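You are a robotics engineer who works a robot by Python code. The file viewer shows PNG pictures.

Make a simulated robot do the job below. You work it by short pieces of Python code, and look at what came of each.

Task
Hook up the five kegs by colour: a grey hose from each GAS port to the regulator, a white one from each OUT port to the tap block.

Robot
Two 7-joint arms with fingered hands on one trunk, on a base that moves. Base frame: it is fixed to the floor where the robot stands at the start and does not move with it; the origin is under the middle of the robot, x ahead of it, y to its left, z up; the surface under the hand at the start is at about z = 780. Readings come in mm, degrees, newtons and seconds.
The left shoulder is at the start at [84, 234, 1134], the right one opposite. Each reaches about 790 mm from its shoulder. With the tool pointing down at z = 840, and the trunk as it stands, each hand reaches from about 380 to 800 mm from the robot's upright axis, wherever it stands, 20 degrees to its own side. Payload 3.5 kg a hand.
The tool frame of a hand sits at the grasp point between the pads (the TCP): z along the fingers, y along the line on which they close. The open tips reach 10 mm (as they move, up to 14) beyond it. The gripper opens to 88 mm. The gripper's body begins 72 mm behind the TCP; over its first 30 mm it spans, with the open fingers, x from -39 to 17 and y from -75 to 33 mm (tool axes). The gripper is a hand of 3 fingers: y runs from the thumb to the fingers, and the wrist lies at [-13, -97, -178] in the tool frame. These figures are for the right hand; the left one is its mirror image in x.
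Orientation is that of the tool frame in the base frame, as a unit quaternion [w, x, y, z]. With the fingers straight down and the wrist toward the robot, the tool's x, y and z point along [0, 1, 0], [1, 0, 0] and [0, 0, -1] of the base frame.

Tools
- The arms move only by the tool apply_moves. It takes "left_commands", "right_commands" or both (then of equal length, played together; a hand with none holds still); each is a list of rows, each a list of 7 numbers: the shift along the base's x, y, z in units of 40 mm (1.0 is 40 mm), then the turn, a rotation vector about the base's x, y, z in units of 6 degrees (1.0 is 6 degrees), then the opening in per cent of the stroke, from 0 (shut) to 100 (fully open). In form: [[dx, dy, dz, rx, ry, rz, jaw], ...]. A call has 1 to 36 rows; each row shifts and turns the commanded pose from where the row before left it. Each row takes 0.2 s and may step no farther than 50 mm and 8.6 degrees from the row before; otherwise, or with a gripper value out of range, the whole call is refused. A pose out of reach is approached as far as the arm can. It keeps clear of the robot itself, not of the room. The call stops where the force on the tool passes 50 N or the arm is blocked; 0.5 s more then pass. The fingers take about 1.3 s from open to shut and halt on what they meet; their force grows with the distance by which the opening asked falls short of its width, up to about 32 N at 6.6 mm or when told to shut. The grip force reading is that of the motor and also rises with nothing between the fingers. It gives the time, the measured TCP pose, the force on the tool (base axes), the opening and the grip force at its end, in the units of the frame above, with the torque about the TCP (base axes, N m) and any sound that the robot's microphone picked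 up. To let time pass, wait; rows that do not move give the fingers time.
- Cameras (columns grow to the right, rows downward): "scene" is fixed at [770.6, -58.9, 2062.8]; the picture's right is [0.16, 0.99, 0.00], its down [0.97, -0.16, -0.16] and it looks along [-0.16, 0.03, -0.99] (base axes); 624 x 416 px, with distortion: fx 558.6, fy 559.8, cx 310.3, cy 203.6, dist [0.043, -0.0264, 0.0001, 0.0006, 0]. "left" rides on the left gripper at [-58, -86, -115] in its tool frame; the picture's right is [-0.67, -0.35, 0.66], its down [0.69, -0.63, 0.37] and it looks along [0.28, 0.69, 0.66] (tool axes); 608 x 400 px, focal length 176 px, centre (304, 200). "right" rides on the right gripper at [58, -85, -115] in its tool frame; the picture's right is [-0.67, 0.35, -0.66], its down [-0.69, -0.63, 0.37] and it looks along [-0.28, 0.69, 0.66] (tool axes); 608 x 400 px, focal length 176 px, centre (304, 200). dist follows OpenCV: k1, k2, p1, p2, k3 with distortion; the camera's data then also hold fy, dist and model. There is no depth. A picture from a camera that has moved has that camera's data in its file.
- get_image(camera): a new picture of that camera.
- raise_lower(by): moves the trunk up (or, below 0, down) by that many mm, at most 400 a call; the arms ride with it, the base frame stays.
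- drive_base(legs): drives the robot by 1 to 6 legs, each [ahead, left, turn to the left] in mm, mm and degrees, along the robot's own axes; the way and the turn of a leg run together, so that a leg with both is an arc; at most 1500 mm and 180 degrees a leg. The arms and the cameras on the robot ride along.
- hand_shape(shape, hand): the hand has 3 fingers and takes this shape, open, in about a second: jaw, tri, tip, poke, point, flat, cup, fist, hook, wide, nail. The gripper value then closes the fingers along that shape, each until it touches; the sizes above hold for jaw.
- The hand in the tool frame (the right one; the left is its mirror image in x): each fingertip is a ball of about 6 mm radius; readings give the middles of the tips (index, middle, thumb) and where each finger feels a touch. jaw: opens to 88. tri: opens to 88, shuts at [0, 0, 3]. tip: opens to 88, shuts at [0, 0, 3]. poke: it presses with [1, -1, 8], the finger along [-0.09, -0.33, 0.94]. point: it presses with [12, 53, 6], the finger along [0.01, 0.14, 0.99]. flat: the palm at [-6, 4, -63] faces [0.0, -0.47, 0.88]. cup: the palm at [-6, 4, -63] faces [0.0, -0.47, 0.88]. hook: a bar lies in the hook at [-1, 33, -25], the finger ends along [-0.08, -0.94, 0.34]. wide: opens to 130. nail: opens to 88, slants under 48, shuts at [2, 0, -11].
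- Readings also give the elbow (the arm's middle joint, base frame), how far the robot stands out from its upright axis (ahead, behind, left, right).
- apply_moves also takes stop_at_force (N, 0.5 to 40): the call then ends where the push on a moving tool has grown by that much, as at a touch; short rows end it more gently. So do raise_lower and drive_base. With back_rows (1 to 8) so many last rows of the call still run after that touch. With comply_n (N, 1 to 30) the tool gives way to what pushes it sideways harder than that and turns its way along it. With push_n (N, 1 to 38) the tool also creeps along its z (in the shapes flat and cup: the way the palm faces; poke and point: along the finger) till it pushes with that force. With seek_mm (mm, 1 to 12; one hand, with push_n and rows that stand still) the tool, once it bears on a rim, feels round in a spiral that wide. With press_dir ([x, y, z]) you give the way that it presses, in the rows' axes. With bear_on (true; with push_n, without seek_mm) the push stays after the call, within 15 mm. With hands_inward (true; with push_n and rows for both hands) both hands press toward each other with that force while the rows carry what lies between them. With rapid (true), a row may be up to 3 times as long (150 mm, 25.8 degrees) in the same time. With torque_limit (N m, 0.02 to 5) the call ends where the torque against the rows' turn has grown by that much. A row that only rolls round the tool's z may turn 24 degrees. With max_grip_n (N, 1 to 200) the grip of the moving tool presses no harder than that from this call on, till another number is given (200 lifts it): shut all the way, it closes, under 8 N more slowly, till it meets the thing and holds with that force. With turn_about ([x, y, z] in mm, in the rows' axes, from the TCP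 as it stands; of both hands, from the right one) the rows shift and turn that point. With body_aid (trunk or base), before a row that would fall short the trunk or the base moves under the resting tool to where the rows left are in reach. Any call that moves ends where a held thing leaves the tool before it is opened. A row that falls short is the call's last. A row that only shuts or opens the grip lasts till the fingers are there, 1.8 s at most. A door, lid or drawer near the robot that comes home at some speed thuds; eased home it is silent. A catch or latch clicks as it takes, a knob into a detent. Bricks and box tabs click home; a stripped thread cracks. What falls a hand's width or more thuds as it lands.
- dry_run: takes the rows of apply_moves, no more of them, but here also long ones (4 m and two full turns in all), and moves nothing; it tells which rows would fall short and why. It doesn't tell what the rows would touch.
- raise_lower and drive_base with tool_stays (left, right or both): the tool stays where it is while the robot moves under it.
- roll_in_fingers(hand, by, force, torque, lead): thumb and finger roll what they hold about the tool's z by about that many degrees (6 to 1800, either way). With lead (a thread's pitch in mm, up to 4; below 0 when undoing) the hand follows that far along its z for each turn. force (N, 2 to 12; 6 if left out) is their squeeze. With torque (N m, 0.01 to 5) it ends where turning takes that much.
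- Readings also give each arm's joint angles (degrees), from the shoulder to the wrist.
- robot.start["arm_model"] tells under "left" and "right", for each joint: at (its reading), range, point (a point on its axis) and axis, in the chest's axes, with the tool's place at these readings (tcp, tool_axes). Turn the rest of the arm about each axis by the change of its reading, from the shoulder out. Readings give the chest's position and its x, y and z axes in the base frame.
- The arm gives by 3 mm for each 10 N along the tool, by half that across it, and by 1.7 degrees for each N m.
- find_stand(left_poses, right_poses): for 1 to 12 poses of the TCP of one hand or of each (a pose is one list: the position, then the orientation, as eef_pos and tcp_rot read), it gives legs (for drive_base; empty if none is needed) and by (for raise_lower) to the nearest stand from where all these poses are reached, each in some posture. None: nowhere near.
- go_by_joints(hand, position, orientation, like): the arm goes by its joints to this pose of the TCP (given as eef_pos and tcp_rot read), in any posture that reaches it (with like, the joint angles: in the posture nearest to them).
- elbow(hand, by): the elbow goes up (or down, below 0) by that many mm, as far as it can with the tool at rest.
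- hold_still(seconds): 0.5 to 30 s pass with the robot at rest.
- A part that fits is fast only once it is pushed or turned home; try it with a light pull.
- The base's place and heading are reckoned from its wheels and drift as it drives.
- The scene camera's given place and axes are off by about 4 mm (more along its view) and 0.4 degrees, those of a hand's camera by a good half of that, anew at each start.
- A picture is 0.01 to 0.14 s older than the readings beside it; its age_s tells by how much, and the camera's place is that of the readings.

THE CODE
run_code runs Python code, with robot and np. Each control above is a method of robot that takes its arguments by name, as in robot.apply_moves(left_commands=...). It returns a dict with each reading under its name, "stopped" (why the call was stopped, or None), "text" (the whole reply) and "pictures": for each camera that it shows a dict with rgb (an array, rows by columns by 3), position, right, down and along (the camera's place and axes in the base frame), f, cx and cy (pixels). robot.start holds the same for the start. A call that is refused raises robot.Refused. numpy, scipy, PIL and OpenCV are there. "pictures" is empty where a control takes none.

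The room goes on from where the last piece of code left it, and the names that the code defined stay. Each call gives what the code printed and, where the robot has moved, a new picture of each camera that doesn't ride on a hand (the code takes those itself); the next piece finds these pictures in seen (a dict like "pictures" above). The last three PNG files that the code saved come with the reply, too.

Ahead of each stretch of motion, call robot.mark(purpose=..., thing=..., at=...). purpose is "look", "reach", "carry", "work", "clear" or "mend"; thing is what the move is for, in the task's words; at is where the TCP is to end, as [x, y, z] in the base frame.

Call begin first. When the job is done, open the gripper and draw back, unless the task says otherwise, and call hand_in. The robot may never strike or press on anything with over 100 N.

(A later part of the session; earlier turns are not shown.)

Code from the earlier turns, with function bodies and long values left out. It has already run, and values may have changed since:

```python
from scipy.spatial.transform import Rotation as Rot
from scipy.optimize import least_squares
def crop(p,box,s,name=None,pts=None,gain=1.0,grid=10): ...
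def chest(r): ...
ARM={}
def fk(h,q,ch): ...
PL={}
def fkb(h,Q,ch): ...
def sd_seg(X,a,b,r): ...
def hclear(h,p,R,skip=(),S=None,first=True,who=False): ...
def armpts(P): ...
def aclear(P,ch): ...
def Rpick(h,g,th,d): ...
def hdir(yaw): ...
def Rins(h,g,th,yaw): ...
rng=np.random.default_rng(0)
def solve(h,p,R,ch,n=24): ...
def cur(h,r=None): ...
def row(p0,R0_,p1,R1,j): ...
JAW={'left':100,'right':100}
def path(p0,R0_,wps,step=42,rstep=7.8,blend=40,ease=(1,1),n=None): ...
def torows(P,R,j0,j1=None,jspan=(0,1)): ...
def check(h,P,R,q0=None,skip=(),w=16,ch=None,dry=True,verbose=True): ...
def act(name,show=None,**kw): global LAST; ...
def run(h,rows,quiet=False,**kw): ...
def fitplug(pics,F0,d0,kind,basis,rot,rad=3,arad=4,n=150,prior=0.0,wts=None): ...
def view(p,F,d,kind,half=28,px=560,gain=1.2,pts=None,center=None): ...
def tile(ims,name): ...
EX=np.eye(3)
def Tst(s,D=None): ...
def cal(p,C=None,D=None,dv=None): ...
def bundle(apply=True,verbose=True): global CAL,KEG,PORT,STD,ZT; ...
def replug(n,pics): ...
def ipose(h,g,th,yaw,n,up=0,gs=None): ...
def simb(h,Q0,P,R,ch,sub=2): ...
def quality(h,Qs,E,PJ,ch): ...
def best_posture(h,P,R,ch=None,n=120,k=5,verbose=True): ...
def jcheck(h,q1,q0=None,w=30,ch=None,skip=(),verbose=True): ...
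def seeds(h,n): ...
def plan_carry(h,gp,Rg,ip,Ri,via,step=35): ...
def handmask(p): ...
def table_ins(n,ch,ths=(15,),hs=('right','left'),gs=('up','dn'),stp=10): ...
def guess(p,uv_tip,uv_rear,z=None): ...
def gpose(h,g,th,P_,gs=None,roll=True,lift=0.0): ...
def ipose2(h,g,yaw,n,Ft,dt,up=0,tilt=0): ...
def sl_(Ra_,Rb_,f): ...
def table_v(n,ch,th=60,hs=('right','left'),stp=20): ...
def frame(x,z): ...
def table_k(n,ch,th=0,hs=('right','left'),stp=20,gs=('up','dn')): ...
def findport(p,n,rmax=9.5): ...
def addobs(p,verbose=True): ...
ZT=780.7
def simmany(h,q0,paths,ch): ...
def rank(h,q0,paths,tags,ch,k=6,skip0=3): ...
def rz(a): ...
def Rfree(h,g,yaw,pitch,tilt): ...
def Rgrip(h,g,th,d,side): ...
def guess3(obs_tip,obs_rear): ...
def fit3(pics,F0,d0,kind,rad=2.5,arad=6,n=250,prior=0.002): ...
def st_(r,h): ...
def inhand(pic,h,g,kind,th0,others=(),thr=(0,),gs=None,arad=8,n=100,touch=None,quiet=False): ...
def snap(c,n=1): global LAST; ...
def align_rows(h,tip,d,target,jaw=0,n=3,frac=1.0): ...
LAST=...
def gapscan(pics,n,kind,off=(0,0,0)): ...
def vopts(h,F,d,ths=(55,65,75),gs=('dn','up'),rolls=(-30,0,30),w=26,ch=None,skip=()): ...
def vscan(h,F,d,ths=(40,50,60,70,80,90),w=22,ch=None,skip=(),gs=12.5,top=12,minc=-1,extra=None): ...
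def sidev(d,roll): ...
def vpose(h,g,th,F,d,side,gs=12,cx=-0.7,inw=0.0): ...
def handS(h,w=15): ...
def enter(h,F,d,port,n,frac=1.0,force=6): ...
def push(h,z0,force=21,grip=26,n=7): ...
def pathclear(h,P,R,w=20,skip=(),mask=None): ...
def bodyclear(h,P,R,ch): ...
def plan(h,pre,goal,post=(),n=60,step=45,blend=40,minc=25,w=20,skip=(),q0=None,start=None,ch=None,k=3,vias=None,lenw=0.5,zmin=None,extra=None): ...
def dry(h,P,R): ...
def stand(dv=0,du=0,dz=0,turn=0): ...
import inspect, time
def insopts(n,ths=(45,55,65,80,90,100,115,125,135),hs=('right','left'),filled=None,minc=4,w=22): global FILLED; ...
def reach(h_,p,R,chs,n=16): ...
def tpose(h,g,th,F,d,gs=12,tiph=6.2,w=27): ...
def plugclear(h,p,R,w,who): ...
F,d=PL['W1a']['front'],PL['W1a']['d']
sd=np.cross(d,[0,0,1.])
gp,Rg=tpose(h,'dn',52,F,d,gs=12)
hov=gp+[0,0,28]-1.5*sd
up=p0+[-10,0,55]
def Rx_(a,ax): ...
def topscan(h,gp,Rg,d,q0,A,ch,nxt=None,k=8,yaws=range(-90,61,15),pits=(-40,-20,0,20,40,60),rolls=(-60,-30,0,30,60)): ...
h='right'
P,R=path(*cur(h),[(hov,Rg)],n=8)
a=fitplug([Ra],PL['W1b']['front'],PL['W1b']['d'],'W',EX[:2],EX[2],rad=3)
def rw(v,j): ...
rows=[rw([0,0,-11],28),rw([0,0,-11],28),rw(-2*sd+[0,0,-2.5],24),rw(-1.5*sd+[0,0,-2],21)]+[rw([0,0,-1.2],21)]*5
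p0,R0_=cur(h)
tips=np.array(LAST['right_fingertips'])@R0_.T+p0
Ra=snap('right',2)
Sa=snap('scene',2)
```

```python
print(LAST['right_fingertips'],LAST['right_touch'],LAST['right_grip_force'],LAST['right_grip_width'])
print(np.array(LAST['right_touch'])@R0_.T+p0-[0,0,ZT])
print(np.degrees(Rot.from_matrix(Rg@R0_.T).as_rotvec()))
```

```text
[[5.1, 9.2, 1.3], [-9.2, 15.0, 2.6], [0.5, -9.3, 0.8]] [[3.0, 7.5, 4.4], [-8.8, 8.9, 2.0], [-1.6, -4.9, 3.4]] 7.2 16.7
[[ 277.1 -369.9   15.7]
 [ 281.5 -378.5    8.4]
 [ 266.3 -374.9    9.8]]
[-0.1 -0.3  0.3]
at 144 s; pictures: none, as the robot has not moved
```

```python
robot.mark(purpose='mend',thing='plug of a white hose',at=[272.2,-375.5,792.5])
rows=[rw([0,0,0],27),rw(1.3*sd,27)]+[rw([0,0,-1.0],27)]*5
r=run(h,rows,stop_at_force=2.5)
p0,R0_=cur(h); tips=np.array(LAST['right_fingertips'])@R0_.T+p0; print(tips-[0,0,ZT],LAST['right_fingertips'])
Ra=snap('right',2); Sa=snap('scene',2); handmask(Ra)
a=fitplug([Ra,Sa],F-4*sd,d,'W',EX[:2],EX[2],rad=3); print(a[0].round(1),np.degrees(np.arctan2(a[1][1],a[1][0])).round(1),a[2])
tile([view(Ra,a[0],a[1],'W',half=40,px=640,pts=tips),view(Sa,a[0],a[1],'W',half=25,px=600,pts=tips)],'a.png')
```

```text
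right t 146.3 stopped stopped in row 6 (right hand): the force on the tool changed by as much as was asked; the commanded pose now lies on the row's line, as far along as the tool got pos [273.4, -376.6, 793.0] F [0.6, -0.9, 3.3] T [-0.02, 0.03, 0.01] w 23.8 gf 0.1 
   q [9.2, 77.5, -71.8, 80.5, 13.8, 63.3, 55.8] elbow [61.8, -525.9, 1133.4]
   right_touch : [None, None, [-3.0, -20.7, 9.6]]
   right joints allow a turn about the tool's z of : [80.0, -290.0]
   stopped in row 6 (right hand) : the force on the tool changed by as much as was asked; the commanded pose now lies on the row's line, as far along as the tool got
[[ 289.1 -369.4   18.7]
 [ 294.1 -377.6    7.6]
 [ 256.1 -377.2    7.6]] [[4.9, 17.6, 2.6], [-9.8, 18.7, 2.8], [0.7, -17.8, 1.6]]
[ 269.9 -360.4  788.4] 100.6 0.76
at 146 s; pictures: scene, a.png
```

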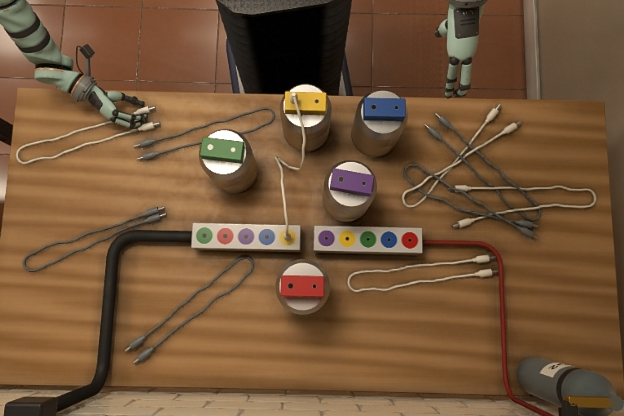

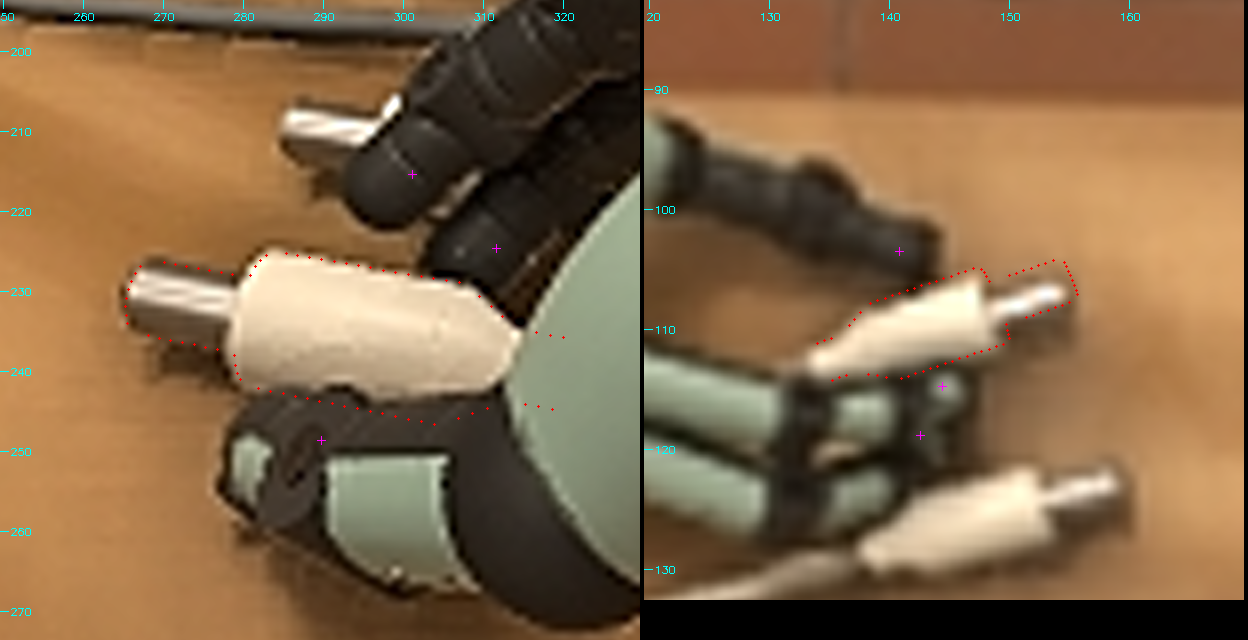

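```python
robot.mark(purpose='carry',thing='white hose to the blue port of the tap block',at=[310.,-200.,1510.])
r=run(h,[rw([0,0,-0.4],0),rw([0,0,0],0)],max_grip_n=6,quiet=True); st_(r,h); print(r['right_fingertips'])
p0,R0_=cur(h); print(np.array([t if t else [np.nan]*3 for t in r['right_touch']])@R0_.T+p0-[0,0,ZT])
r=run(h,[rw([0,0,5],0),rw([0,0,10],0),rw([0,0,10],0),rw([0,0,5],0)],quiet=True); st_(r,h); print(r['right_fingertips'])
Ra=snap('right',1); Sa=snap('scene',1)
r=act('hold_still',seconds=2); st_(r,h); print(r['right_fingertips']); Rb=snap('right',1)
tile([crop(Ra,(250,195,330,275),7),crop(Rb,(250,195,330,275),7)],'a.png')
```

```text
t 147.6 None pos [273.4, -376.3, 793.0] F [0.6, -0.4, 2.4] w 11.1 gf 6.2 touch [[1.6, 7.3, 4.3], [-9.0, 9.1, 5.0], [-1.3, -7.2, 4.1]] 
[[5.8, 9.7, 3.4], [-9.4, 11.8, 3.2], [1.4, -11.3, 1.7]]
[[ 280.2 -371.    12.7]
 [ 284.8 -376.3    4.6]
 [ 267.  -374.7    7.2]]
t 149.5 None pos [271.9, -376.4, 821.9] F [-1.1, -0.6, -0.3] w 9.1 gf 4.4 touch [[1.2, 5.6, 4.5], [-8.0, 7.8, 3.2], [-1.7, -8.0, 4.2]] 
[[5.7, 8.2, 3.2], [-9.4, 11.8, 3.2], [0.5, -11.0, 2.1]]
t 151.5 None pos [271.9, -376.3, 821.8] F [0.2, 0.7, 0.3] w 9.1 gf 3.8 touch [[0.9, 5.9, 5.0], [-8.2, 8.0, 2.9], [-2.5, -7.0, 3.9]] 
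[[5.7, 8.2, 3.2], [-9.4, 11.8, 3.2], [0.5, -11.0, 2.1]]
at 151 s; pictures: scene, a.png
```

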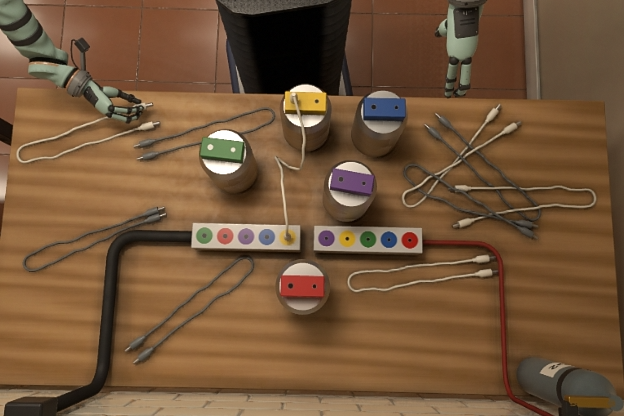

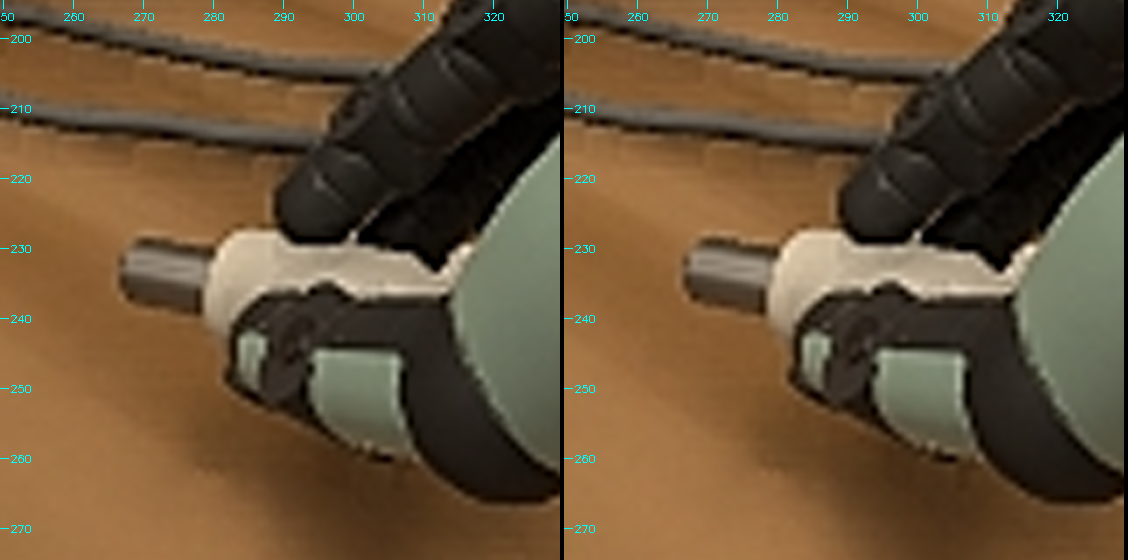

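```python
Rc=snap('right',1)
for p_ in (Ra,Rb,Rc): inhand(p_,'right','dn','W',52,gs=12,n=60)
Fw,dw,Ft,dt=inhand(Rc,'right','dn','W',52,gs=12,n=60)
tile([crop(Rb,(250,195,330,275),7),view(Rc,Fw,dw,'W',half=40,px=560)],'a.png'); print(Rc.keys(), Rc.get('age_s'))
```

```text
in hand: along 13.3 out 5.5 y -0.7 theta 58.5 side 0.6 score 0.338 | world tip [ 270.  -346.   811.7] tilt 84.1
in hand: along 12.1 out 5.2 y -1.1 theta 55.5 side -1.0 score 0.351 | world tip [ 268.5 -346.8  813.1] tilt 86.6
in hand: along 13.2 out 5.4 y -0.8 theta 58.9 side 0.2 score 0.344 | world tip [ 269.8 -346.1  811.3] tilt 83.5
in hand: along 12.2 out 4.6 y -1.4 theta 59.2 side -0.4 score 0.340 | world tip [ 268.8 -347.2  811.9] tilt 83.1
dict_keys(['position', 'right', 'down', 'along', 'f', 'cx', 'cy', 'age_s', 'rgb', 'name', 'stand', 'hand', 'tp', 'tR', 'mask', 'lab']) 0.029
at 151 s; pictures: a.png
```

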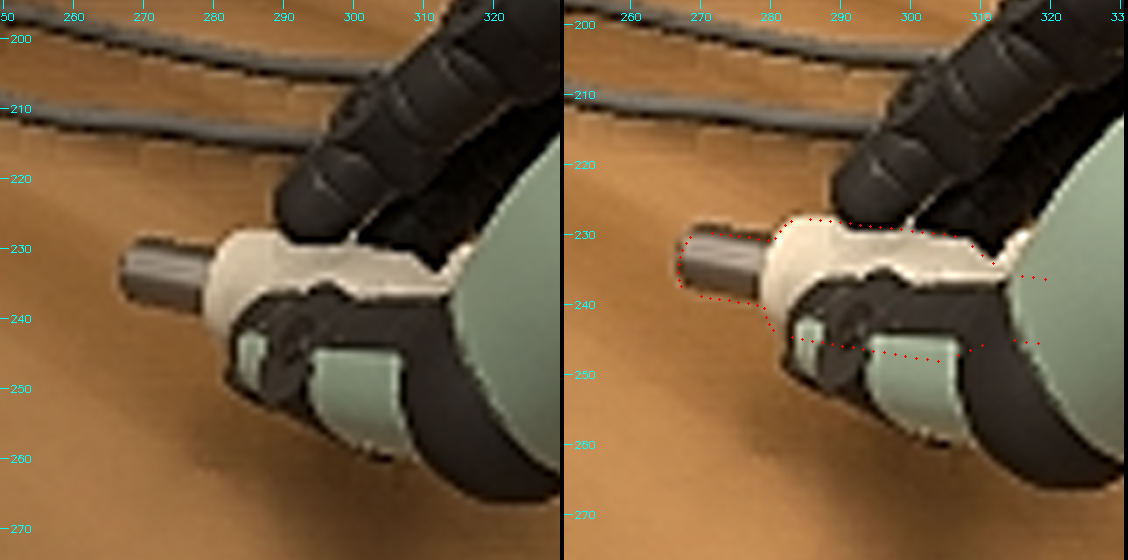

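```python
from scipy.optimize import brentq
def tips3(h,w):
    s=1 if h=='right' else -1
    return np.array([[5*s,w/2,3.],[-9*s,w/2,3.],[0,-w/2,3.]])
def tabpose(h,g,th,c,d,w=23.5,lift=0.0,zt=None):
    """c: point on plug axis at the thumb; thumb and lower finger on the table"""
    R=Rpick(h,g,th,d); T=tips3(h,w)
    f=lambda a:(lambda z:z[2]-z[:2].min())((T@(Rot.from_rotvec(d*a).as_matrix()@R).T)[:,2])
    R=Rot.from_rotvec(d*brentq(f,-.7,.7)).as_matrix()@R
    X=T@R.T; lo=int(np.argmin(X[:2,2])); sd=np.cross(d,[0,0,1.]); mid=(X[lo]+X[2])/2
    p=c-(X[2]@d)*d-(mid@sd)*sd; p[2]=(zt or ZT)+6.2+lift-X[2,2]
    return p,R
def posrows(h,poses,jaws):
    p0,R0_=cur(h); out=[]
    for (p,R),j in zip(poses,jaws if hasattr(jaws,'__len__') else [jaws]*len(poses)):
        out.append([float(v) for v in row(p0,R0_,p,R,j)]); p0,R0_=np.array(p,float),R
    return out
h='right'; p0,R0_=cur(h)
dh=dw*[1,1,0]; dh/=np.linalg.norm(dh); print(Fw,np.degrees(np.arctan2(dh[1],dh[0])))
shift=np.array([-4,0,0.]); c=Fw-11.5*dw+shift; c[2]=ZT+7.7
for th in (20,35,50,62):
    p,R=tabpose(h,'dn',th,c,dh); s=solve(h,p,R,chest(LAST),20)
    print(th,p.round(1),hclear(h,p,R,S=handS(h,14),first=False,who=True),plugclear(h,p,R,22,['W1b']),s[0][0].round(),s[1][0].round())
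P,R=path(p0,R0_,[tabpose(h,'dn',20,c,dh),tabpose(h,'dn',62,c,dh)],blend=0); check(h,P,R)
```

```text
[ 270.5 -362.5  813.8] 96.34119729037381
20 [ 267.3 -374.9  791.2] (13.8, 'table', [2.0, -21.0, -16.0]) {'W1b': 6.6} [-26.  21.  22. 110.  89. -68. -14.] 30.0
35 [ 266.9 -375.7  791.8] (10.9, 'table', [2.0, -21.0, -16.0]) {'W1b': 7.4} [  2.  85. -65.  98.  38.  38.  38.] 30.0
50 [ 266.5 -376.3  792.1] (7.1, 'table', [2.0, -21.0, -16.0]) {'W1b': 7.0} [  3.  77. -65.  82.  15.  61.  52.] 23.0
62 [ 266.3 -376.7  792. ] (3.2, 'table', [-26.0, -62.0, -109.0]) {'W1b': 5.7} [  25.   70. -100.   68.   19.   90.   42.] 4.0
rows 12 hand clear (3.2, 'table', [-26.0, -62.0, -109.0]) at 12 | sim err 0 margin 35 arm clear 9@11 minJ6 11 end [ 10.  70. -74.  68.   7.  83.  53.] elbow [  68. -514. 1096.]
  dry: every row is in reach
at 151 s; pictures: scene
```

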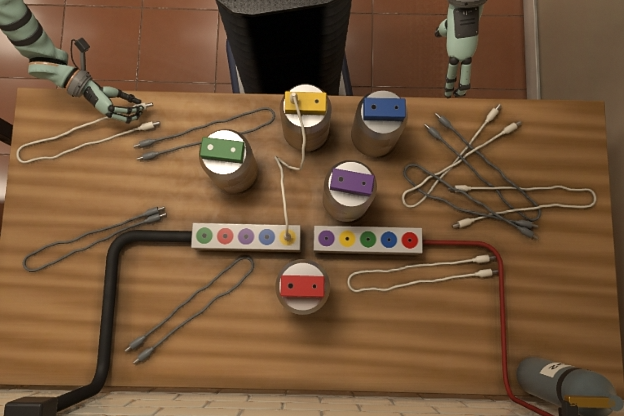

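```python
robot.mark(purpose='mend',thing='plug of a white hose',at=[267.3,-374.9,791.2])
r=run(h,[rw([-2,0,-12],0),rw([-2,0,-11],0)],quiet=True); st_(r,h)
r=run(h,[rw([0,0,-1.3],0)]*4+[rw([0,0,0],26)],stop_at_force=2,back_rows=1,quiet=True); st_(r,h)
poses=[tabpose(h,'dn',th,c,dh,lift=3) for th in (45,37,28,20)]
r=run(h,posrows(h,poses,26),quiet=True); st_(r,h)
Ra=snap('right',1); Sa=snap('scene',1); handmask(Ra)
a=fitplug([Ra,Sa],c+11.5*dh,dh,'W',EX[:2],EX[2],rad=4,arad=6); print(a[0].round(1),np.degrees(np.arctan2(a[1][1],a[1][0])).round(1),a[2],'expected',(c+11.5*dh).round(1))
p0,R0_=cur(h); tips=np.array(LAST['right_fingertips'])@R0_.T+p0; print(tips-[0,0,ZT])
tile([view(Ra,a[0],a[1],'W',half=40,px=640,pts=tips),view(Sa,a[0],a[1],'W',half=25,px=600,pts=tips)],'a.png')
```

```text
t 152.3 None pos [267.3, -376.0, 800.0] F [0.3, 0.5, 0.9] w 9.0 gf 4.5 touch [[0.7, 4.6, 6.1], [-8.1, 8.3, 3.0], [-2.3, -7.3, 4.3]] 
t 154.0 stopped in row 5 (right hand): the force on the tool changed by as much as was asked; the commanded pose now lies on the row's line, as far along as the tool got pos [269.5, -375.4, 794.6] F [0.5, -0.7, 0.2] w 19.3 gf 0.1 touch [None, None, [-6.7, -17.8, 9.0]] 
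Traceback (most recent call last):
  File "code104", line 5, in <module>
    r=run(h,posrows(h,poses,26),quiet=True); st_(r,h)
  File "code14", line 71, in run
    r=act('apply_moves',**{h+'_commands':rows[i:i+36]},**kw)
  File "code14", line 66, in act
    r=getattr(robot,name)(**kw); LAST=r
Refused: row 3 steps farther than a row can; nothing moved
at 154 s; pictures: scene
```

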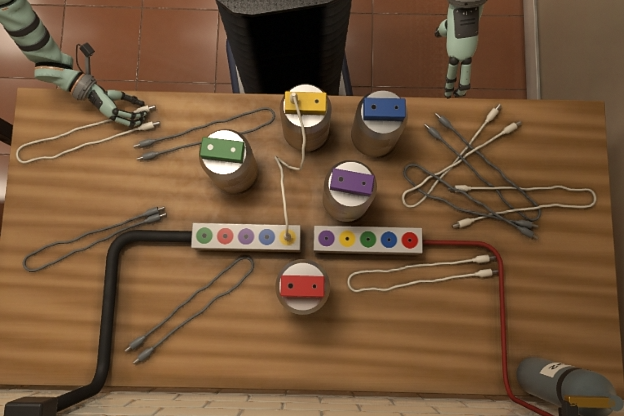

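```python
poses=[tabpose(h,'dn',th,c,dh,lift=4) for th in (47,40,33,26,20)]
r=run(h,posrows(h,poses,27),quiet=True); st_(r,h)
Ra=snap('right',1); Sa=snap('scene',1); handmask(Ra)
a=fitplug([Ra,Sa],c+11.5*dh,dh,'W',EX[:2],EX[2],rad=4,arad=6); print(a[0].round(1),np.degrees(np.arctan2(a[1][1],a[1][0])).round(1),a[2],'expected',(c+11.5*dh).round(1))
p0,R0_=cur(h); tips=np.array(LAST['right_fingertips'])@R0_.T+p0; print(tips-[0,0,ZT],poses[-1][0])
tile([view(Ra,a[0],a[1],'W',half=40,px=640,pts=tips),view(Sa,a[0],a[1],'W',half=25,px=600,pts=tips)],'a.png')
```

```text
t 155.7 None pos [267.2, -375.6, 794.8] F [0.6, -0.4, 1.4] w 24.2 gf 0.1 touch None 
[ 268.5 -361.2  788.4] 99.6 0.806 expected [ 266.5 -362.4  788.4]
[[ 284.2 -367.7   14.3]
 [ 287.2 -380.4    9.9]
 [ 248.6 -376.7   10.7]] [ 267.3 -374.9  795.2]
at 156 s; pictures: scene, a.png
```

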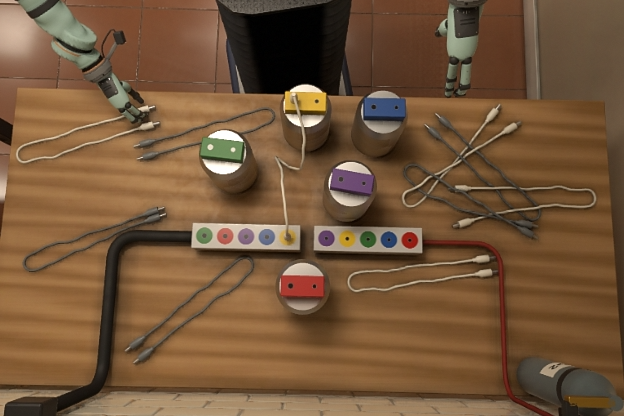

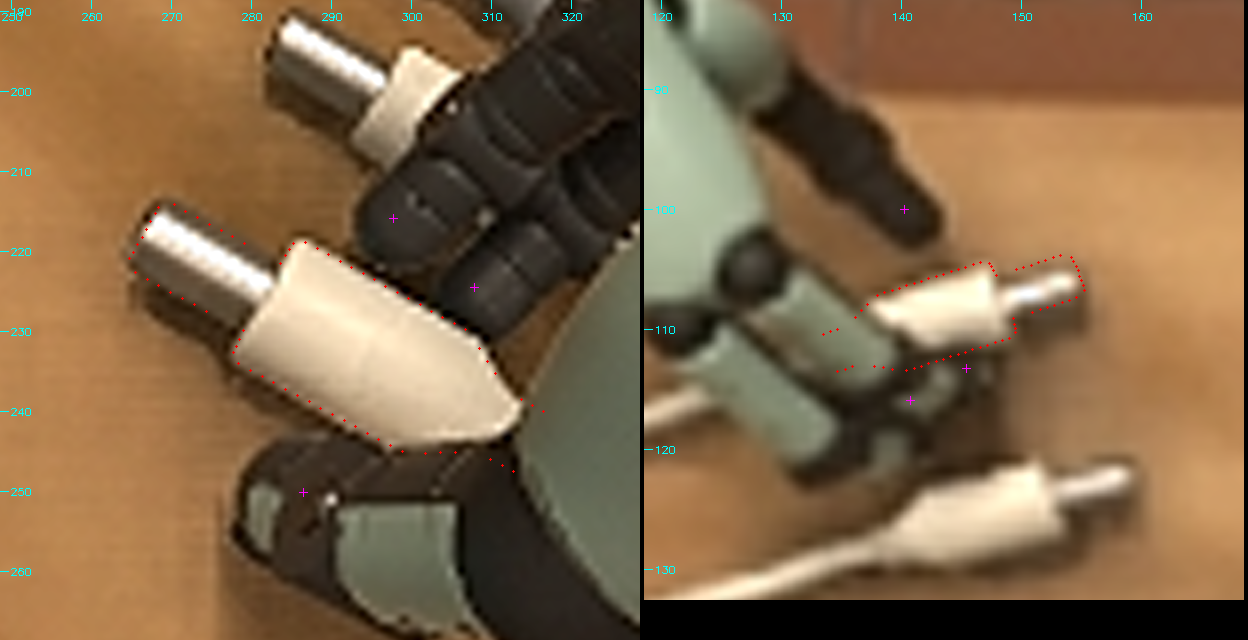

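```python
dh=a[1]; c=a[0]-11.5*dh
poses=[tabpose(h,'dn',20,c,dh,lift=l) for l in (3,2,1,0,-1,-2)]
r=run(h,posrows(h,poses,27),stop_at_force=2,quiet=True); st_(r,h)
p0,R0_=cur(h); off=p0[2]-tabpose(h,'dn',20,c,dh)[0][2]; print('contact height off %.1f'%off)
r=run(h,[rw([0,0,-0.4],0)],max_grip_n=4.5,quiet=True); st_(r,h); print(r['right_fingertips'])
Ra=snap('right',1)
robot.mark(purpose='carry',thing='white hose to the blue port of the tap block',at=[310.,-200.,1510.])
poses=[tabpose(h,'dn',th,c,dh,lift=off+0.3) for th in (25,32,39,46,52,57)]
r=run(h,posrows(h,poses,0),quiet=True); st_(r,h); print(r['right_fingertips'])
Rb=snap('right',1)
r=run(h,[rw([0,0,5],0),rw([0,0,10],0),rw([0,0,10],0),rw([0,0,5],0)],max_grip_n=6,quiet=True); st_(r,h); print(r['right_fingertips'])
Rc=snap('right',1)
ims=[]
for p_,t_ in ((Ra,20),(Rb,45),(Rc,45)):
    Fw,dw,Ft,dt=inhand(p_,'right','dn','W',t_,gs=11.5,n=80,arad=14); ims.append(view(p_,Fw,dw,'W',half=36,px=500))
tile(ims,'a.png')
```

```text
t 157.3 stopped in row 5 (right hand): the force on the tool changed by as much as was asked; the commanded pose now lies on the row's line, as far along as the tool got pos [269.9, -374.7, 792.5] F [0.0, 0.1, 0.7] w 24.9 gf 0.1 touch [None, None, [-3.5, -20.3, 9.6]] 
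contact height off 1.3
t 158.4 None pos [270.4, -373.7, 792.8] F [-0.2, 1.1, 1.3] w 11.3 gf 3.7 touch [[3.9, 6.3, 4.8], [-10.7, 6.7, 4.3], [0.7, -9.1, 4.5]] 
[[4.8, 10.5, 2.7], [-9.9, 10.0, 3.3], [-0.1, -13.1, 2.3]]
t 160.1 None pos [268.3, -375.5, 793.5] F [0.3, -0.5, 2.3] w 6.9 gf 3.9 touch [[2.8, 5.7, 4.8], [-8.1, 6.4, 2.7], [0.4, -7.3, 3.4]] 
[[5.1, 8.1, 2.8], [-9.7, 8.6, 3.5], [0.8, -11.7, 2.9]]
t 161.3 None pos [269.9, -375.2, 823.2] F [-0.1, 0.2, -0.4] w 6.1 gf 6.1 touch [[2.5, 5.4, 5.6], [-7.6, 6.0, 3.4], [-0.4, -6.7, 3.4]] 
[[5.7, 7.8, 2.6], [-9.7, 8.6, 3.5], [1.0, -11.3, 2.9]]
in hand: along 12.7 out 2.9 y -1.3 theta 18.6 side -1.6 score 0.363 | world tip [ 264.2 -345.   787.5] tilt 91.1
in hand: along 15.3 out 2.1 y -1.4 theta 65.2 side -2.5 score 0.256 | world tip [ 262.7 -343.3  785. ] tilt 81.7
in hand: along 11.5 out 1.2 y -0.2 theta 32.5 side 0.3 score 0.259 | world tip [ 262.6 -348.5  831.2] tilt 113.4
at 161 s; pictures: scene, a.png
```

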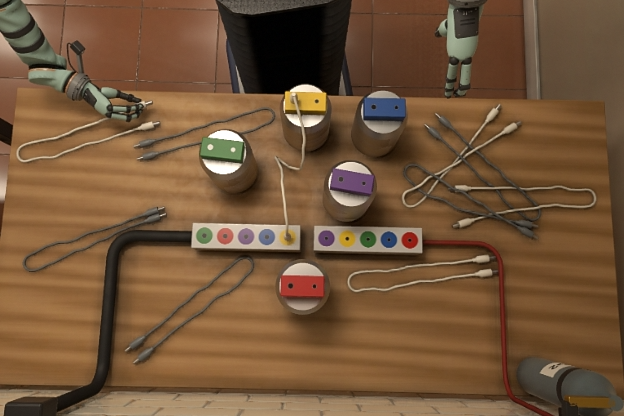

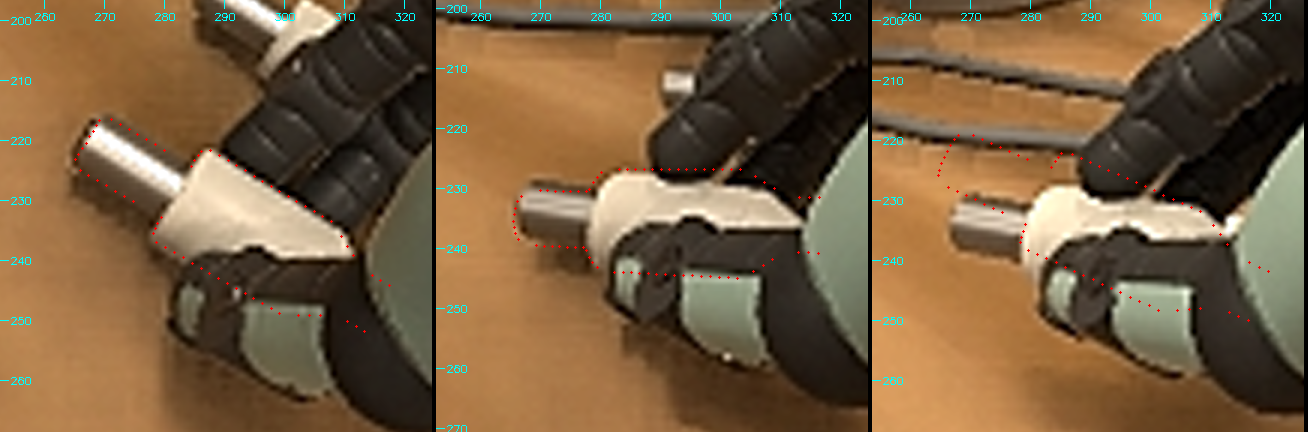

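```python
def seat(r,h,th):
    s=1 if h=='right' else -1; e=np.array([s*np.sin(np.radians(th)),0,-np.cos(np.radians(th))]); T=np.array(r[h+'_fingertips']); C=r.get(h+'_touch') or [None]*3
    t2=np.c_[T@e,T[:,1]]
    if any(c is None for c in C): print('touch',C,'tips',t2.round(1).tolist()); return None
    C=np.array(C); c2=np.c_[C@e,C[:,1]]; s_=least_squares(lambda x:np.r_[np.linalg.norm(c2-x,axis=1)-7.2,np.linalg.norm(t2-x,axis=1)-11.9],[t2[:,0].mean(),0]).x
    f=lambda i:t2[2,0]+(t2[i,0]-t2[2,0])*(s_[1]-t2[2,1])/(t2[i,1]-t2[2,1])
    print('t',r['t'],'gf',r[h+'_grip_force'],'w',r[h+'_grip_width'],'centre',s_.round(1),'ridges %.1f %.1f'%(f(1),f(0)),'tips y',T[:,1]); return s_
seat(LAST,h,60); ps_=[snap('right',1)]
for i in range(3):
    r=act('hold_still',seconds=1.5); seat(r,h,60); ps_.append(snap('right',1))
Sa=snap('scene',2)
Fw,dw,Ft,dt=inhand(ps_[-1],'right','dn','W',62,others=[Sa],gs=12,n=150,arad=10)
tile([crop(ps_[0],(255,205,325,265),7),view(ps_[-1],Fw,dw,'W',half=33,px=500),view(Sa,Fw,dw,'W',half=20,px=400)],'a.png')
```

```text
t 161.3 gf 6.1 w 6.1 centre [-4.6 -0.6] ridges -5.7 1.8 tips y [  7.8   8.6 -11.3]
t 162.8 gf 6.6 w 6.1 centre [-4.6 -0.6] ridges -5.7 1.8 tips y [  7.8   8.6 -11.3]
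t 164.3 gf 6.2 w 6.1 centre [-4.5 -0.6] ridges -5.7 1.8 tips y [  7.8   8.6 -11.3]
t 165.8 gf 6.2 w 6.1 centre [-4.4 -0.9] ridges -5.6 1.7 tips y [  7.8   8.6 -11.3]
in hand: along 13.1 out 4.9 y -0.4 theta 59.1 side 0.6 score 0.571 | world tip [ 266.7 -344.3  815.8] tilt 88.3
at 166 s; pictures: scene, a.png
```

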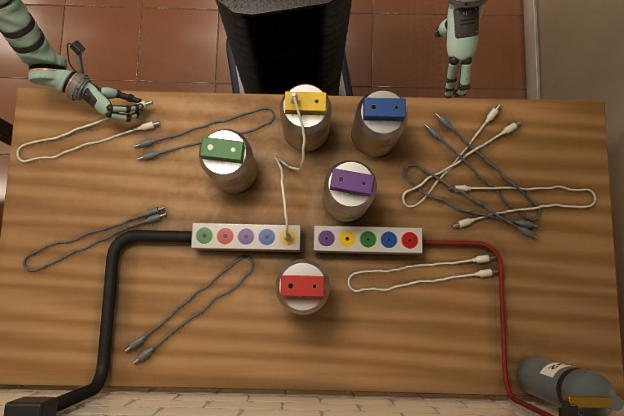

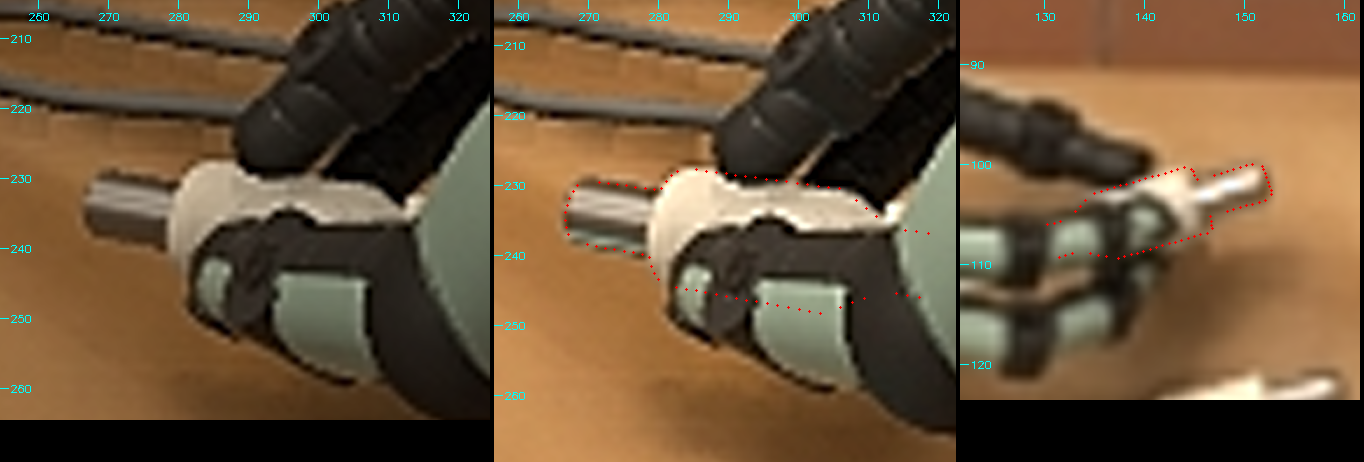

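```python
def recv(h,c,yaw,th=58,gs=11.5):
    """pose to take a hanging plug whose handle front is at c"""
    R=Rins(h,'dn',th,yaw); return np.array(c,float)+[0,0,gs]-R@np.array([-0.9*(1 if h=='right' else -1),0,3.]),R
for dz in (103,40,0):
  ch=stand(0,0,dz)
  for B in ((307,-350,830),(295,-280,830),(290,-200,830)):
    o=[]
    for yaw in range(-130,1,15):
        p,R=recv('left',B,yaw); c_=hclear('left',p,R,S=handS('left',40),first=False); s=solve('left',p,R,ch,20)
        if s is not None and c_>5: o.append('%d(c%.0f s%.0f)'%(yaw,c_,s[1][0]))
    print(dz,B,' '.join(o))
for yaw in range(-130,60,20):
    ip,Ri=ipose('left','dn',58,yaw,'bO',gs=12); s=solve('left',ip,Ri,stand(0,0,0),30); print(yaw,None if s is None else (s[0][0].round(),s[1][0].round()))
print(LAST['left_joint angles'])
```

```text
103 (307, -350, 830) 
103 (295, -280, 830) -70(c24 s7) -55(c50 s11) -40(c66 s16) -25(c66 s15) -10(c66 s11)
103 (290, -200, 830) -55(c9 s7) -40(c32 s18) -25(c63 s27) -10(c66 s26)
40 (307, -350, 830) -55(c41 s5) -40(c66 s5) -25(c66 s5)
40 (295, -280, 830) -85(c6 s5) -70(c24 s9) -55(c50 s14) -40(c66 s16) -25(c66 s12) -10(c66 s15)
40 (290, -200, 830) -55(c9 s4) -40(c32 s12) -25(c63 s24) -10(c66 s26)
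0 (307, -350, 830) -70(c15 s4) -55(c41 s5) -40(c66 s1) -25(c66 s8) -10(c66 s4)
0 (295, -280, 830) -85(c6 s5) -70(c24 s10) -55(c50 s12) -40(c66 s10) -25(c66 s13) -10(c66 s13)
0 (290, -200, 830) -55(c9 s-1) -40(c32 s13) -25(c63 s20) -10(c66 s23)
-130 (array([ 119.,   48., -113.,   86.,  -74.,  127.,  -50.]), np.float64(30.0))
-110 (array([ 99.,  58., -85.,  91., -79., 124., -21.]), np.float64(30.0))
-90 (array([  68.,   54.,  -40.,   98., -100.,  132.,    7.]), np.float64(30.0))
-70 (array([104.,  75., -95., 109., -50.,  79.,  21.]), np.float64(30.0))
-50 (array([  46.,   42.,   -8.,  117., -120.,  124.,   53.]), np.float64(27.0))
-30 (array([  42.,   42.,   -5.,  127.,  129., -113.,  -28.]), np.float64(17.0))
-10 (array([-53., 132.,  62., 130., 116., -22., -47.]), np.float64(13.0))
10 (array([-50., 135.,  63., 138.,  66., -32.,  25.]), np.float64(6.0))
30 None
50 None
[100.4, 80.5, -63.4, 120.1, 116.6, -101.8, 96.1]
at 166 s; pictures: none, as the robot has not moved
```

```python
def hosefree(h,p,R,rear_t,PJ=None):
    S=handS(h,14); S=S[S[:,2]<-25]; X=S[:,:3]@R.T+p; a=p+R@rear_t; c=(sd_seg(X,a,a-[0,0,600],0)-S[:,3]).min()
    if PJ is not None:
        Xa,ra=armpts(PJ[None]); c=min(c,(sd_seg(Xa[0],a,a-[0,0,600],0)-ra).min()-25)
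    return c
def toppose(h,A,rear_t,ch,qa,qb,n=400,k=5,wb=1.0):
    """poses with the plug's rear at A, close in joint space to qa and qb"""
    m=ARM[h]; Q=(np.array(qa)*rng.uniform(0,1,(n,1))); f=rng.uniform(0,1,(n,1)); Q=np.array(qa)*f+np.array(qb)*(1-f)+rng.normal(0,22,(n,7)); lo=m['rng'][:,0]+22; hi=m['rng'][:,1]-22; Q=np.clip(Q,lo,hi)
    for it in range(40):
        x,Rx,P,Ax=fkb(h,Q,ch); x=x+Rx@rear_t; J=np.cross(Ax,x[:,None]-P).transpose(0,2,1)/250; e=(A-x)/250
        dq=np.einsum('nji,nj->ni',J,np.linalg.solve(J@J.transpose(0,2,1)+1e-3*np.eye(3),e[...,None])[...,0]); dq/=np.maximum(1,np.abs(dq).max(1,keepdims=True)/.3); Q=np.clip(Q+np.degrees(dq),lo,hi)
    x,Rx,P,Ax=fkb(h,Q,ch); ok=np.linalg.norm(x+Rx@rear_t-A,axis=1)<1; out=[]; ac=aclear(P,ch)
    Ra_=fk(h,qa,ch)[1]; Rb_=fk(h,qb,ch)[1]
    for i in np.where(ok)[0]:
        c=hosefree(h,x[i],Rx[i],rear_t,P[i])
        if c>8 and ac[i]>40 and abs(Q[i,5])>20:
            ang=lambda a,b:np.degrees(Rot.from_matrix(a@b.T).magnitude())
            out.append((np.linalg.norm(Q[i]-qa)+wb*np.linalg.norm(Q[i]-qb)+.5*(ang(Rx[i],Ra_)+wb*ang(Rx[i],Rb_)),i,c))
    out.sort()
    for s,i,c in out[:k]: print('  cost %.0f hose %.0f'%(s,c),Q[i].round().astype(int).tolist(),'z',Rx[i][:,2].round(2).tolist(),'plug',(-Rx[i]@rear_t/np.linalg.norm(rear_t)).round(2).tolist())
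    return [(x[i],Rx[i],Q[i]) for s,i,c in out[:k]]
h='right'; rear_t=Ft-35.5*dt; print(rear_t)
qTb=np.array([88,46,-97,56,-38,68,17.]); qa=np.array(LAST['right_joint angles'])
tops=toppose(h,np.array([298,-290,1450.]),rear_t,chest(LAST),qa,qTb,n=1500)
```

```text
[-15.7  -0.6 -13.7]
  cost 270 hose 19 [76, 110, -44, 97, -13, 104, 53] z [0.16, 0.82, -0.54] plug [-0.55, 0.43, -0.71]
  cost 271 hose 17 [75, 109, -47, 98, -7, 106, 42] z [0.14, 0.89, -0.43] plug [-0.53, 0.48, -0.69]
  cost 271 hose 18 [75, 113, -44, 99, -12, 101, 44] z [0.28, 0.82, -0.5] plug [-0.41, 0.46, -0.79]
  cost 272 hose 16 [73, 109, -48, 99, -1, 106, 48] z [0.01, 0.93, -0.38] plug [-0.68, 0.49, -0.55]
  cost 272 hose 19 [87, 112, -52, 98, -19, 102, 45] z [0.34, 0.76, -0.55] plug [-0.34, 0.4, -0.85]
at 166 s; pictures: none, as the robot has not moved
```

```python
def toppose(h,A,Ft,dt,ch,qa,qb,n=1500,k=5,wb=1.0,dzmin=-0.1):
    m=ARM[h]; rear_t=Ft-35.5*dt; f=rng.uniform(0,1,(n,1)); Q=np.array(qa)*f+np.array(qb)*(1-f)+rng.normal(0,28,(n,7)); lo=m['rng'][:,0]+22; hi=m['rng'][:,1]-22; Q=np.clip(Q,lo,hi); want=rng.uniform(dzmin,dzmin+.5,n)
    for it in range(40):
        x,Rx,P,Ax=fkb(h,Q,ch); x=x+Rx@rear_t; dd=Rx@dt; J=np.concatenate([np.cross(Ax,x[:,None]-P)/250,np.cross(Ax,dd[:,None])[...,2:]],2).transpose(0,2,1); e=np.c_[(A-x)/250,want-dd[:,2]]
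        dq=np.einsum('nji,nj->ni',J,np.linalg.solve(J@J.transpose(0,2,1)+1e-3*np.eye(4),e[...,None])[...,0]); dq/=np.maximum(1,np.abs(dq).max(1,keepdims=True)/.3); Q=np.clip(Q+np.degrees(dq),lo,hi)
    x,Rx,P,Ax=fkb(h,Q,ch); ok=(np.linalg.norm(x+Rx@rear_t-A,axis=1)<1)&((Rx@dt)[:,2]>dzmin-.02); out=[]; ac=aclear(P,ch)
    Ra_=fk(h,qa,ch)[1]; Rb_=fk(h,qb,ch)[1]; ang=lambda a,b:np.degrees(Rot.from_matrix(a@b.T).magnitude())
    for i in np.where(ok)[0]:
        c=hosefree(h,x[i],Rx[i],rear_t,P[i])
        if c>8 and ac[i]>40 and abs(Q[i,5])>20: out.append((np.linalg.norm(Q[i]-qa)+wb*np.linalg.norm(Q[i]-qb)+.5*(ang(Rx[i],Ra_)+wb*ang(Rx[i],Rb_)),i,c))
    out.sort()
    for s,i,c in out[:k]: print('  cost %.0f hose %.0f'%(s,c),Q[i].round().astype(int).tolist(),'z',Rx[i][:,2].round(2).tolist(),'plug',(Rx[i]@dt).round(2).tolist(),'turns %.0f %.0f'%(ang(Rx[i],Ra_),ang(Rx[i],Rb_)))
    return [(x[i],Rx[i],Q[i]) for s,i,c in out[:k]]
tops=toppose(h,np.array([298,-290,1450.]),Ft,dt,chest(LAST),qa,qTb)
p0,R0_=cur(h)
for x,Rt,q in tops[:3]:
    A1=np.array([306,-352,1340.])-Rt@rear_t; A2=np.array([290,-220,1470.])-Rt@rear_t
    P,R=path(p0,R0_,[(p0+[10,5,60],R0_),(A1,Rt),(A1+[0,0,100],Rt),(A2,Rt)]); check(h,P,R)
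```

```text
cost 288 hose 17 [67, 108, -51, 105, 17, 104, 66] z [-0.33, 0.93, -0.14] plug [-0.77, 0.63, -0.09] turns 79 89
  cost 290 hose 18 [68, 111, -52, 106, 18, 100, 71] z [-0.3, 0.94, -0.17] plug [-0.74, 0.66, -0.08] turns 74 90
  cost 291 hose 15 [76, 102, -60, 103, 14, 114, 60] z [-0.48, 0.88, -0.06] plug [-0.86, 0.51, -0.06] turns 88 93
  cost 292 hose 17 [56, 104, -36, 103, 14, 105, 69] z [-0.4, 0.91, -0.14] plug [-0.81, 0.58, -0.1] turns 82 89
  cost 292 hose 15 [76, 99, -58, 101, 12, 117, 62] z [-0.55, 0.83, -0.07] plug [-0.9, 0.43, -0.07] turns 91 93
rows 20 hand clear (35.8, 'table', [2.0, -21.0, -16.0]) at 0 | sim err 0 margin 31 arm clear 71@0 minJ6 71 end [ 60. 101. -31. 113.  25.  80.  75.] elbow [ 105. -524. 1312.]
  dry: every row is in reach
rows 20 hand clear (35.8, 'table', [2.0, -21.0, -16.0]) at 0 | sim err 0 margin 30 arm clear 71@0 minJ6 70 end [ 54. 104. -25. 114.  26.  77.  80.] elbow [  90. -525. 1318.]
  dry: every row is in reach
rows 20 hand clear (35.8, 'table', [2.0, -21.0, -16.0]) at 0 | sim err 0 margin 26 arm clear 71@0 minJ6 71 end [ 69.  94. -42. 111.  23.  90.  69.] elbow [ 140. -517. 1303.]
  dry: every row is in reach
at 166 s; pictures: scene
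```

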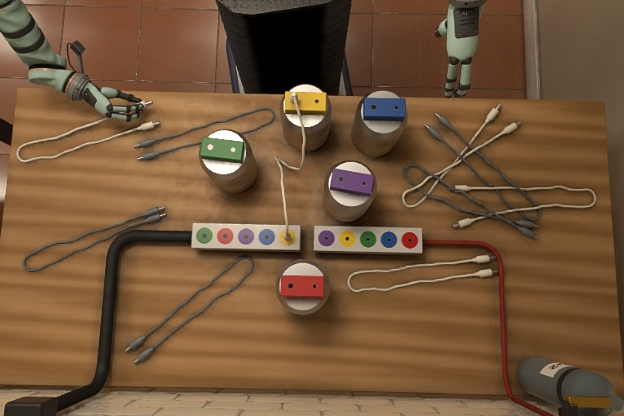

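```python
ch=chest(LAST)
for A in ((340,-200,1665.),(350,-150,1665.)):
    print(A); tops=toppose(h,np.array(A),Ft,dt,ch,qa,qTb,k=4)
    o=[]
    for yaw in range(-110,1,15):
        p,R=recv('left',(A[0],A[1],1040),yaw); s=solve('left',p,R,ch,20); s2=solve('left',p-70*hdir(yaw)+[0,0,20],R,ch,20)
        if s is not None and s2 is not None: o.append('%d(s%.0f/%.0f)'%(yaw,s[1][0],s2[1][0]))
    print('   left',' '.join(o))
```

```text
(340, -200, 1665.0)
  cost 305 hose 9 [105, 82, -51, 85, 26, 58, 80] z [-0.04, 1.0, 0.04] plug [-0.53, 0.84, -0.1] turns 91 86
  cost 310 hose 9 [105, 81, -53, 86, 33, 61, 78] z [-0.16, 0.98, 0.1] plug [-0.63, 0.77, -0.02] turns 91 92
  cost 312 hose 11 [103, 80, -42, 82, -2, 67, 7] z [0.4, 0.78, 0.48] plug [0.46, 0.89, -0.04] turns 163 82
  cost 312 hose 12 [99, 77, -31, 82, -14, 65, 14] z [0.44, 0.77, 0.47] plug [0.51, 0.86, -0.05] turns 165 81
   left -110(s20/30) -95(s28/30) -80(s30/30) -65(s30/30) -50(s30/30) -35(s30/25) -20(s30/23) -5(s30/26)
(350, -150, 1665.0)
  cost 305 hose 9 [105, 70, -49, 81, 27, 61, 79] z [-0.26, 0.96, 0.08] plug [-0.7, 0.71, -0.05] turns 94 91
  cost 305 hose 8 [100, 69, -33, 82, -7, 59, 19] z [0.36, 0.82, 0.44] plug [0.34, 0.94, -0.08] turns 155 81
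  cost 307 hose 8 [105, 65, -43, 73, 2, 78, 7] z [0.14, 0.88, 0.45] plug [0.09, 0.99, -0.06] turns 156 87
  cost 308 hose 9 [104, 65, -40, 74, -1, 76, 8] z [0.16, 0.87, 0.47] plug [0.12, 0.99, -0.05] turns 157 87
   left -110(s30/30) -95(s30/30) -80(s30/30) -65(s30/30) -50(s30/24) -35(s30/18) -20(s30/15) -5(s28/18)
at 166 s; pictures: none, as the robot has not moved
```

```python
A=np.array([345,-175,1665.]); tops=toppose('right',A,Ft,dt,ch,qa,qTb,k=2,n=3000); xt,Rt,qt=tops[0]
p0,R0_=cur('right'); A1=np.array([306,-352,1350.])-Rt@rear_t
PR,RR=path(p0,R0_,[(p0+[10,5,60],R0_),(A1,Rt),(A1+[0,0,100],Rt),(xt,Rt)]); check('right',PR,RR)
yl=-65; B=np.array([345,-175,1038.]); pl_,Rl=recv('left',B,yl); pre=pl_-80*hdir(yl)+[0,0,25]
ipl,Ril=ipose('left','dn',59,-70,'bO',gs=12,up=40)
PLf,RLf=plan('left',[],[(pre,Rl)],post=[(pl_,Rl),(ipl+[0,-50,250],Ril),(ipl,Ril)],n=120,minc=60,zmin=1130,k=4)
dry('left',*plan.full); print(PLf.round()); print(plan.Q[:len(PLf)].round())
```

```text
cost 307 hose 9 [101, 76, -37, 84, -5, 59, 16] z [0.43, 0.78, 0.44] plug [0.44, 0.89, -0.08] turns 157 80
  cost 307 hose 10 [100, 74, -35, 82, -7, 63, 15] z [0.38, 0.81, 0.45] plug [0.39, 0.92, -0.07] turns 159 81
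rows 32 hand clear (35.8, 'table', [2.0, -21.0, -16.0]) at 0 | sim err 0 margin 2 arm clear 71@0 minJ6 70 end [-12. 145.  37.  74.  43.  94. -25.] elbow [ 103. -403. 1467.]
  dry: every row is in reach
  cand 10 score 10 rows 26 margin 17/28 arm 78 viol -24 dq 11 j6 5 err 0 [120, 35, -109, 110, -12, 33, 40]
  cand 60 score 10 rows 26 margin 20/24 arm 76 viol -24 dq 13 j6 3 err 0 [122, 35, -111, 110, -7, 33, 36]
  cand 74 score 10 rows 26 margin 21/23 arm 75 viol -24 dq 11 j6 0 err 0 [122, 34, -112, 110, -6, 33, 34]
  cand 68 score 10 rows 26 margin 15/27 arm 78 viol -10 dq 13 j6 6 err 0 [121, 35, -110, 110, -11, 33, 39]
  dry: every row is in reach
[[ 447.  209. 1236.]
 [ 449.  197. 1242.]
 [ 453.  173. 1253.]
 [ 459.  143. 1267.]
 [ 464.  113. 1281.]
 [ 470.   83. 1295.]
 [ 475.   53. 1309.]
 [ 480.   23. 1323.]
 [ 479.    0. 1330.]
 [ 467.   -9. 1327.]
 [ 453.  -14. 1320.]
 [ 438.  -19. 1313.]
 [ 423.  -24. 1306.]
 [ 408.  -29. 1299.]
 [ 393.  -34. 1292.]
 [ 379.  -39. 1285.]
 [ 364.  -44. 1278.]
 [ 349.  -49. 1271.]
 [ 334.  -54. 1264.]
 [ 323.  -60. 1249.]
 [ 319.  -66. 1222.]
 [ 317.  -73. 1194.]
 [ 316.  -80. 1165.]
 [ 314.  -86. 1137.]
 [ 312.  -93. 1108.]
 [ 311.  -98. 1087.]
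 [ 310. -100. 1077.]]
[[ 100.   80.  -63.  120.  117. -102.   96.]
 [  99.   79.  -62.  120.  114.  -99.   95.]
 [  99.   78.  -60.  121.  109.  -95.   95.]
 [  98.   75.  -57.  122.  102.  -90.   94.]
 [  97.   72.  -55.  123.   95.  -85.   94.]
 [  95.   69.  -53.  123.   87.  -81.   93.]
 [  94.   65.  -51.  123.   79.  -76.   92.]
 [  92.   61.  -50.  122.   70.  -71.   91.]
 [  89.   58.  -49.  121.   61.  -65.   88.]
 [  85.   58.  -47.  123.   56.  -56.   82.]
 [  82.   59.  -46.  125.   52.  -47.   75.]
 [  79.   60.  -46.  126.   49.  -38.   68.]
 [  77.   61.  -47.  127.   47.  -27.   60.]
 [  77.   63.  -51.  127.   46.  -17.   51.]
 [  80.   64.  -56.  126.   44.   -5.   44.]
 [  84.   66.  -63.  125.   41.    6.   38.]
 [  88.   66.  -69.  124.   35.   17.   35.]
 [  90.   65.  -73.  122.   28.   25.   32.]
 [  92.   63.  -76.  120.   21.   33.   31.]
 [  95.   61.  -80.  118.   14.   39.   30.]
 [  99.   58.  -85.  117.    8.   40.   31.]
 [ 104.   55.  -90.  116.    2.   40.   32.]
 [ 108.   52.  -95.  114.   -2.   39.   34.]
 [ 112.   47. -100.  113.   -6.   37.   35.]
 [ 116.   42. -105.  112.  -10.   35.   37.]
 [ 119.   38. -108.  111.  -12.   34.   39.]
 [ 120.   35. -109.  110.  -12.   33.   40.]]
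at 166 s; pictures: scene
```

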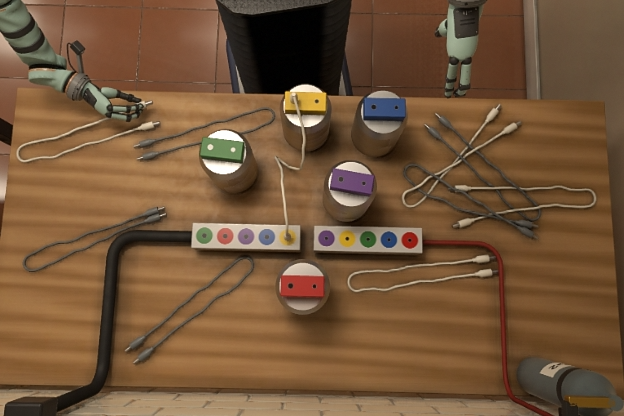

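```python
src=inspect.getsource(toppose).replace('c>8 and','c>5 and'); exec(src)
tops=toppose('right',A,Ft,dt,ch,qa,qTb,k=3,n=3000,wb=0.4); xt,Rt,qt=tops[0]
p0,R0_=cur('right'); Rm=sl_(R0_,Rt,0.8); A1=np.array([306,-352,1350.])-Rm@rear_t
PR,RR=path(p0,R0_,[(p0+[10,5,60],R0_),(A1,Rm),(A1+[0,0,100],Rm),(xt,Rt)]); check('right',PR,RR)
def run2(rl,rr,**kw):
    n=max(len(rl),len(rr)); pad=lambda r,h:list(r)+[[0,0,0,0,0,0,r[-1][6] if r else JAW[h]]]*(n-len(r)); rl=pad(rl,'left'); rr=pad(rr,'right')
    for i in range(0,n,36):
        r=act('apply_moves',left_commands=rl[i:i+36],right_commands=rr[i:i+36],**kw); JAW['left']=rl[i:i+36][-1][6]; JAW['right']=rr[i:i+36][-1][6]
        if r['stopped']: break
    return r
```

```text
cost 212 hose 7 [98, 75, -39, 88, 28, 51, 77] z [-0.08, 0.99, 0.12] plug [-0.56, 0.82, -0.03] turns 94 90
  cost 212 hose 5 [101, 75, -47, 87, 37, 58, 66] z [-0.15, 0.97, 0.19] plug [-0.62, 0.79, 0.01] turns 97 93
  cost 213 hose 5 [97, 77, -38, 91, 29, 46, 69] z [0.05, 0.99, 0.15] plug [-0.44, 0.9, -0.05] turns 97 88
rows 24 hand clear (35.8, 'table', [2.0, -21.0, -16.0]) at 0 | sim err 0 margin 2 arm clear 71@0 minJ6 70 end [-20. 145.  44.  77.  62.  94.  49.] elbow [ 123. -403. 1459.]
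  dry: every row is in reach
at 166 s; pictures: scene
```

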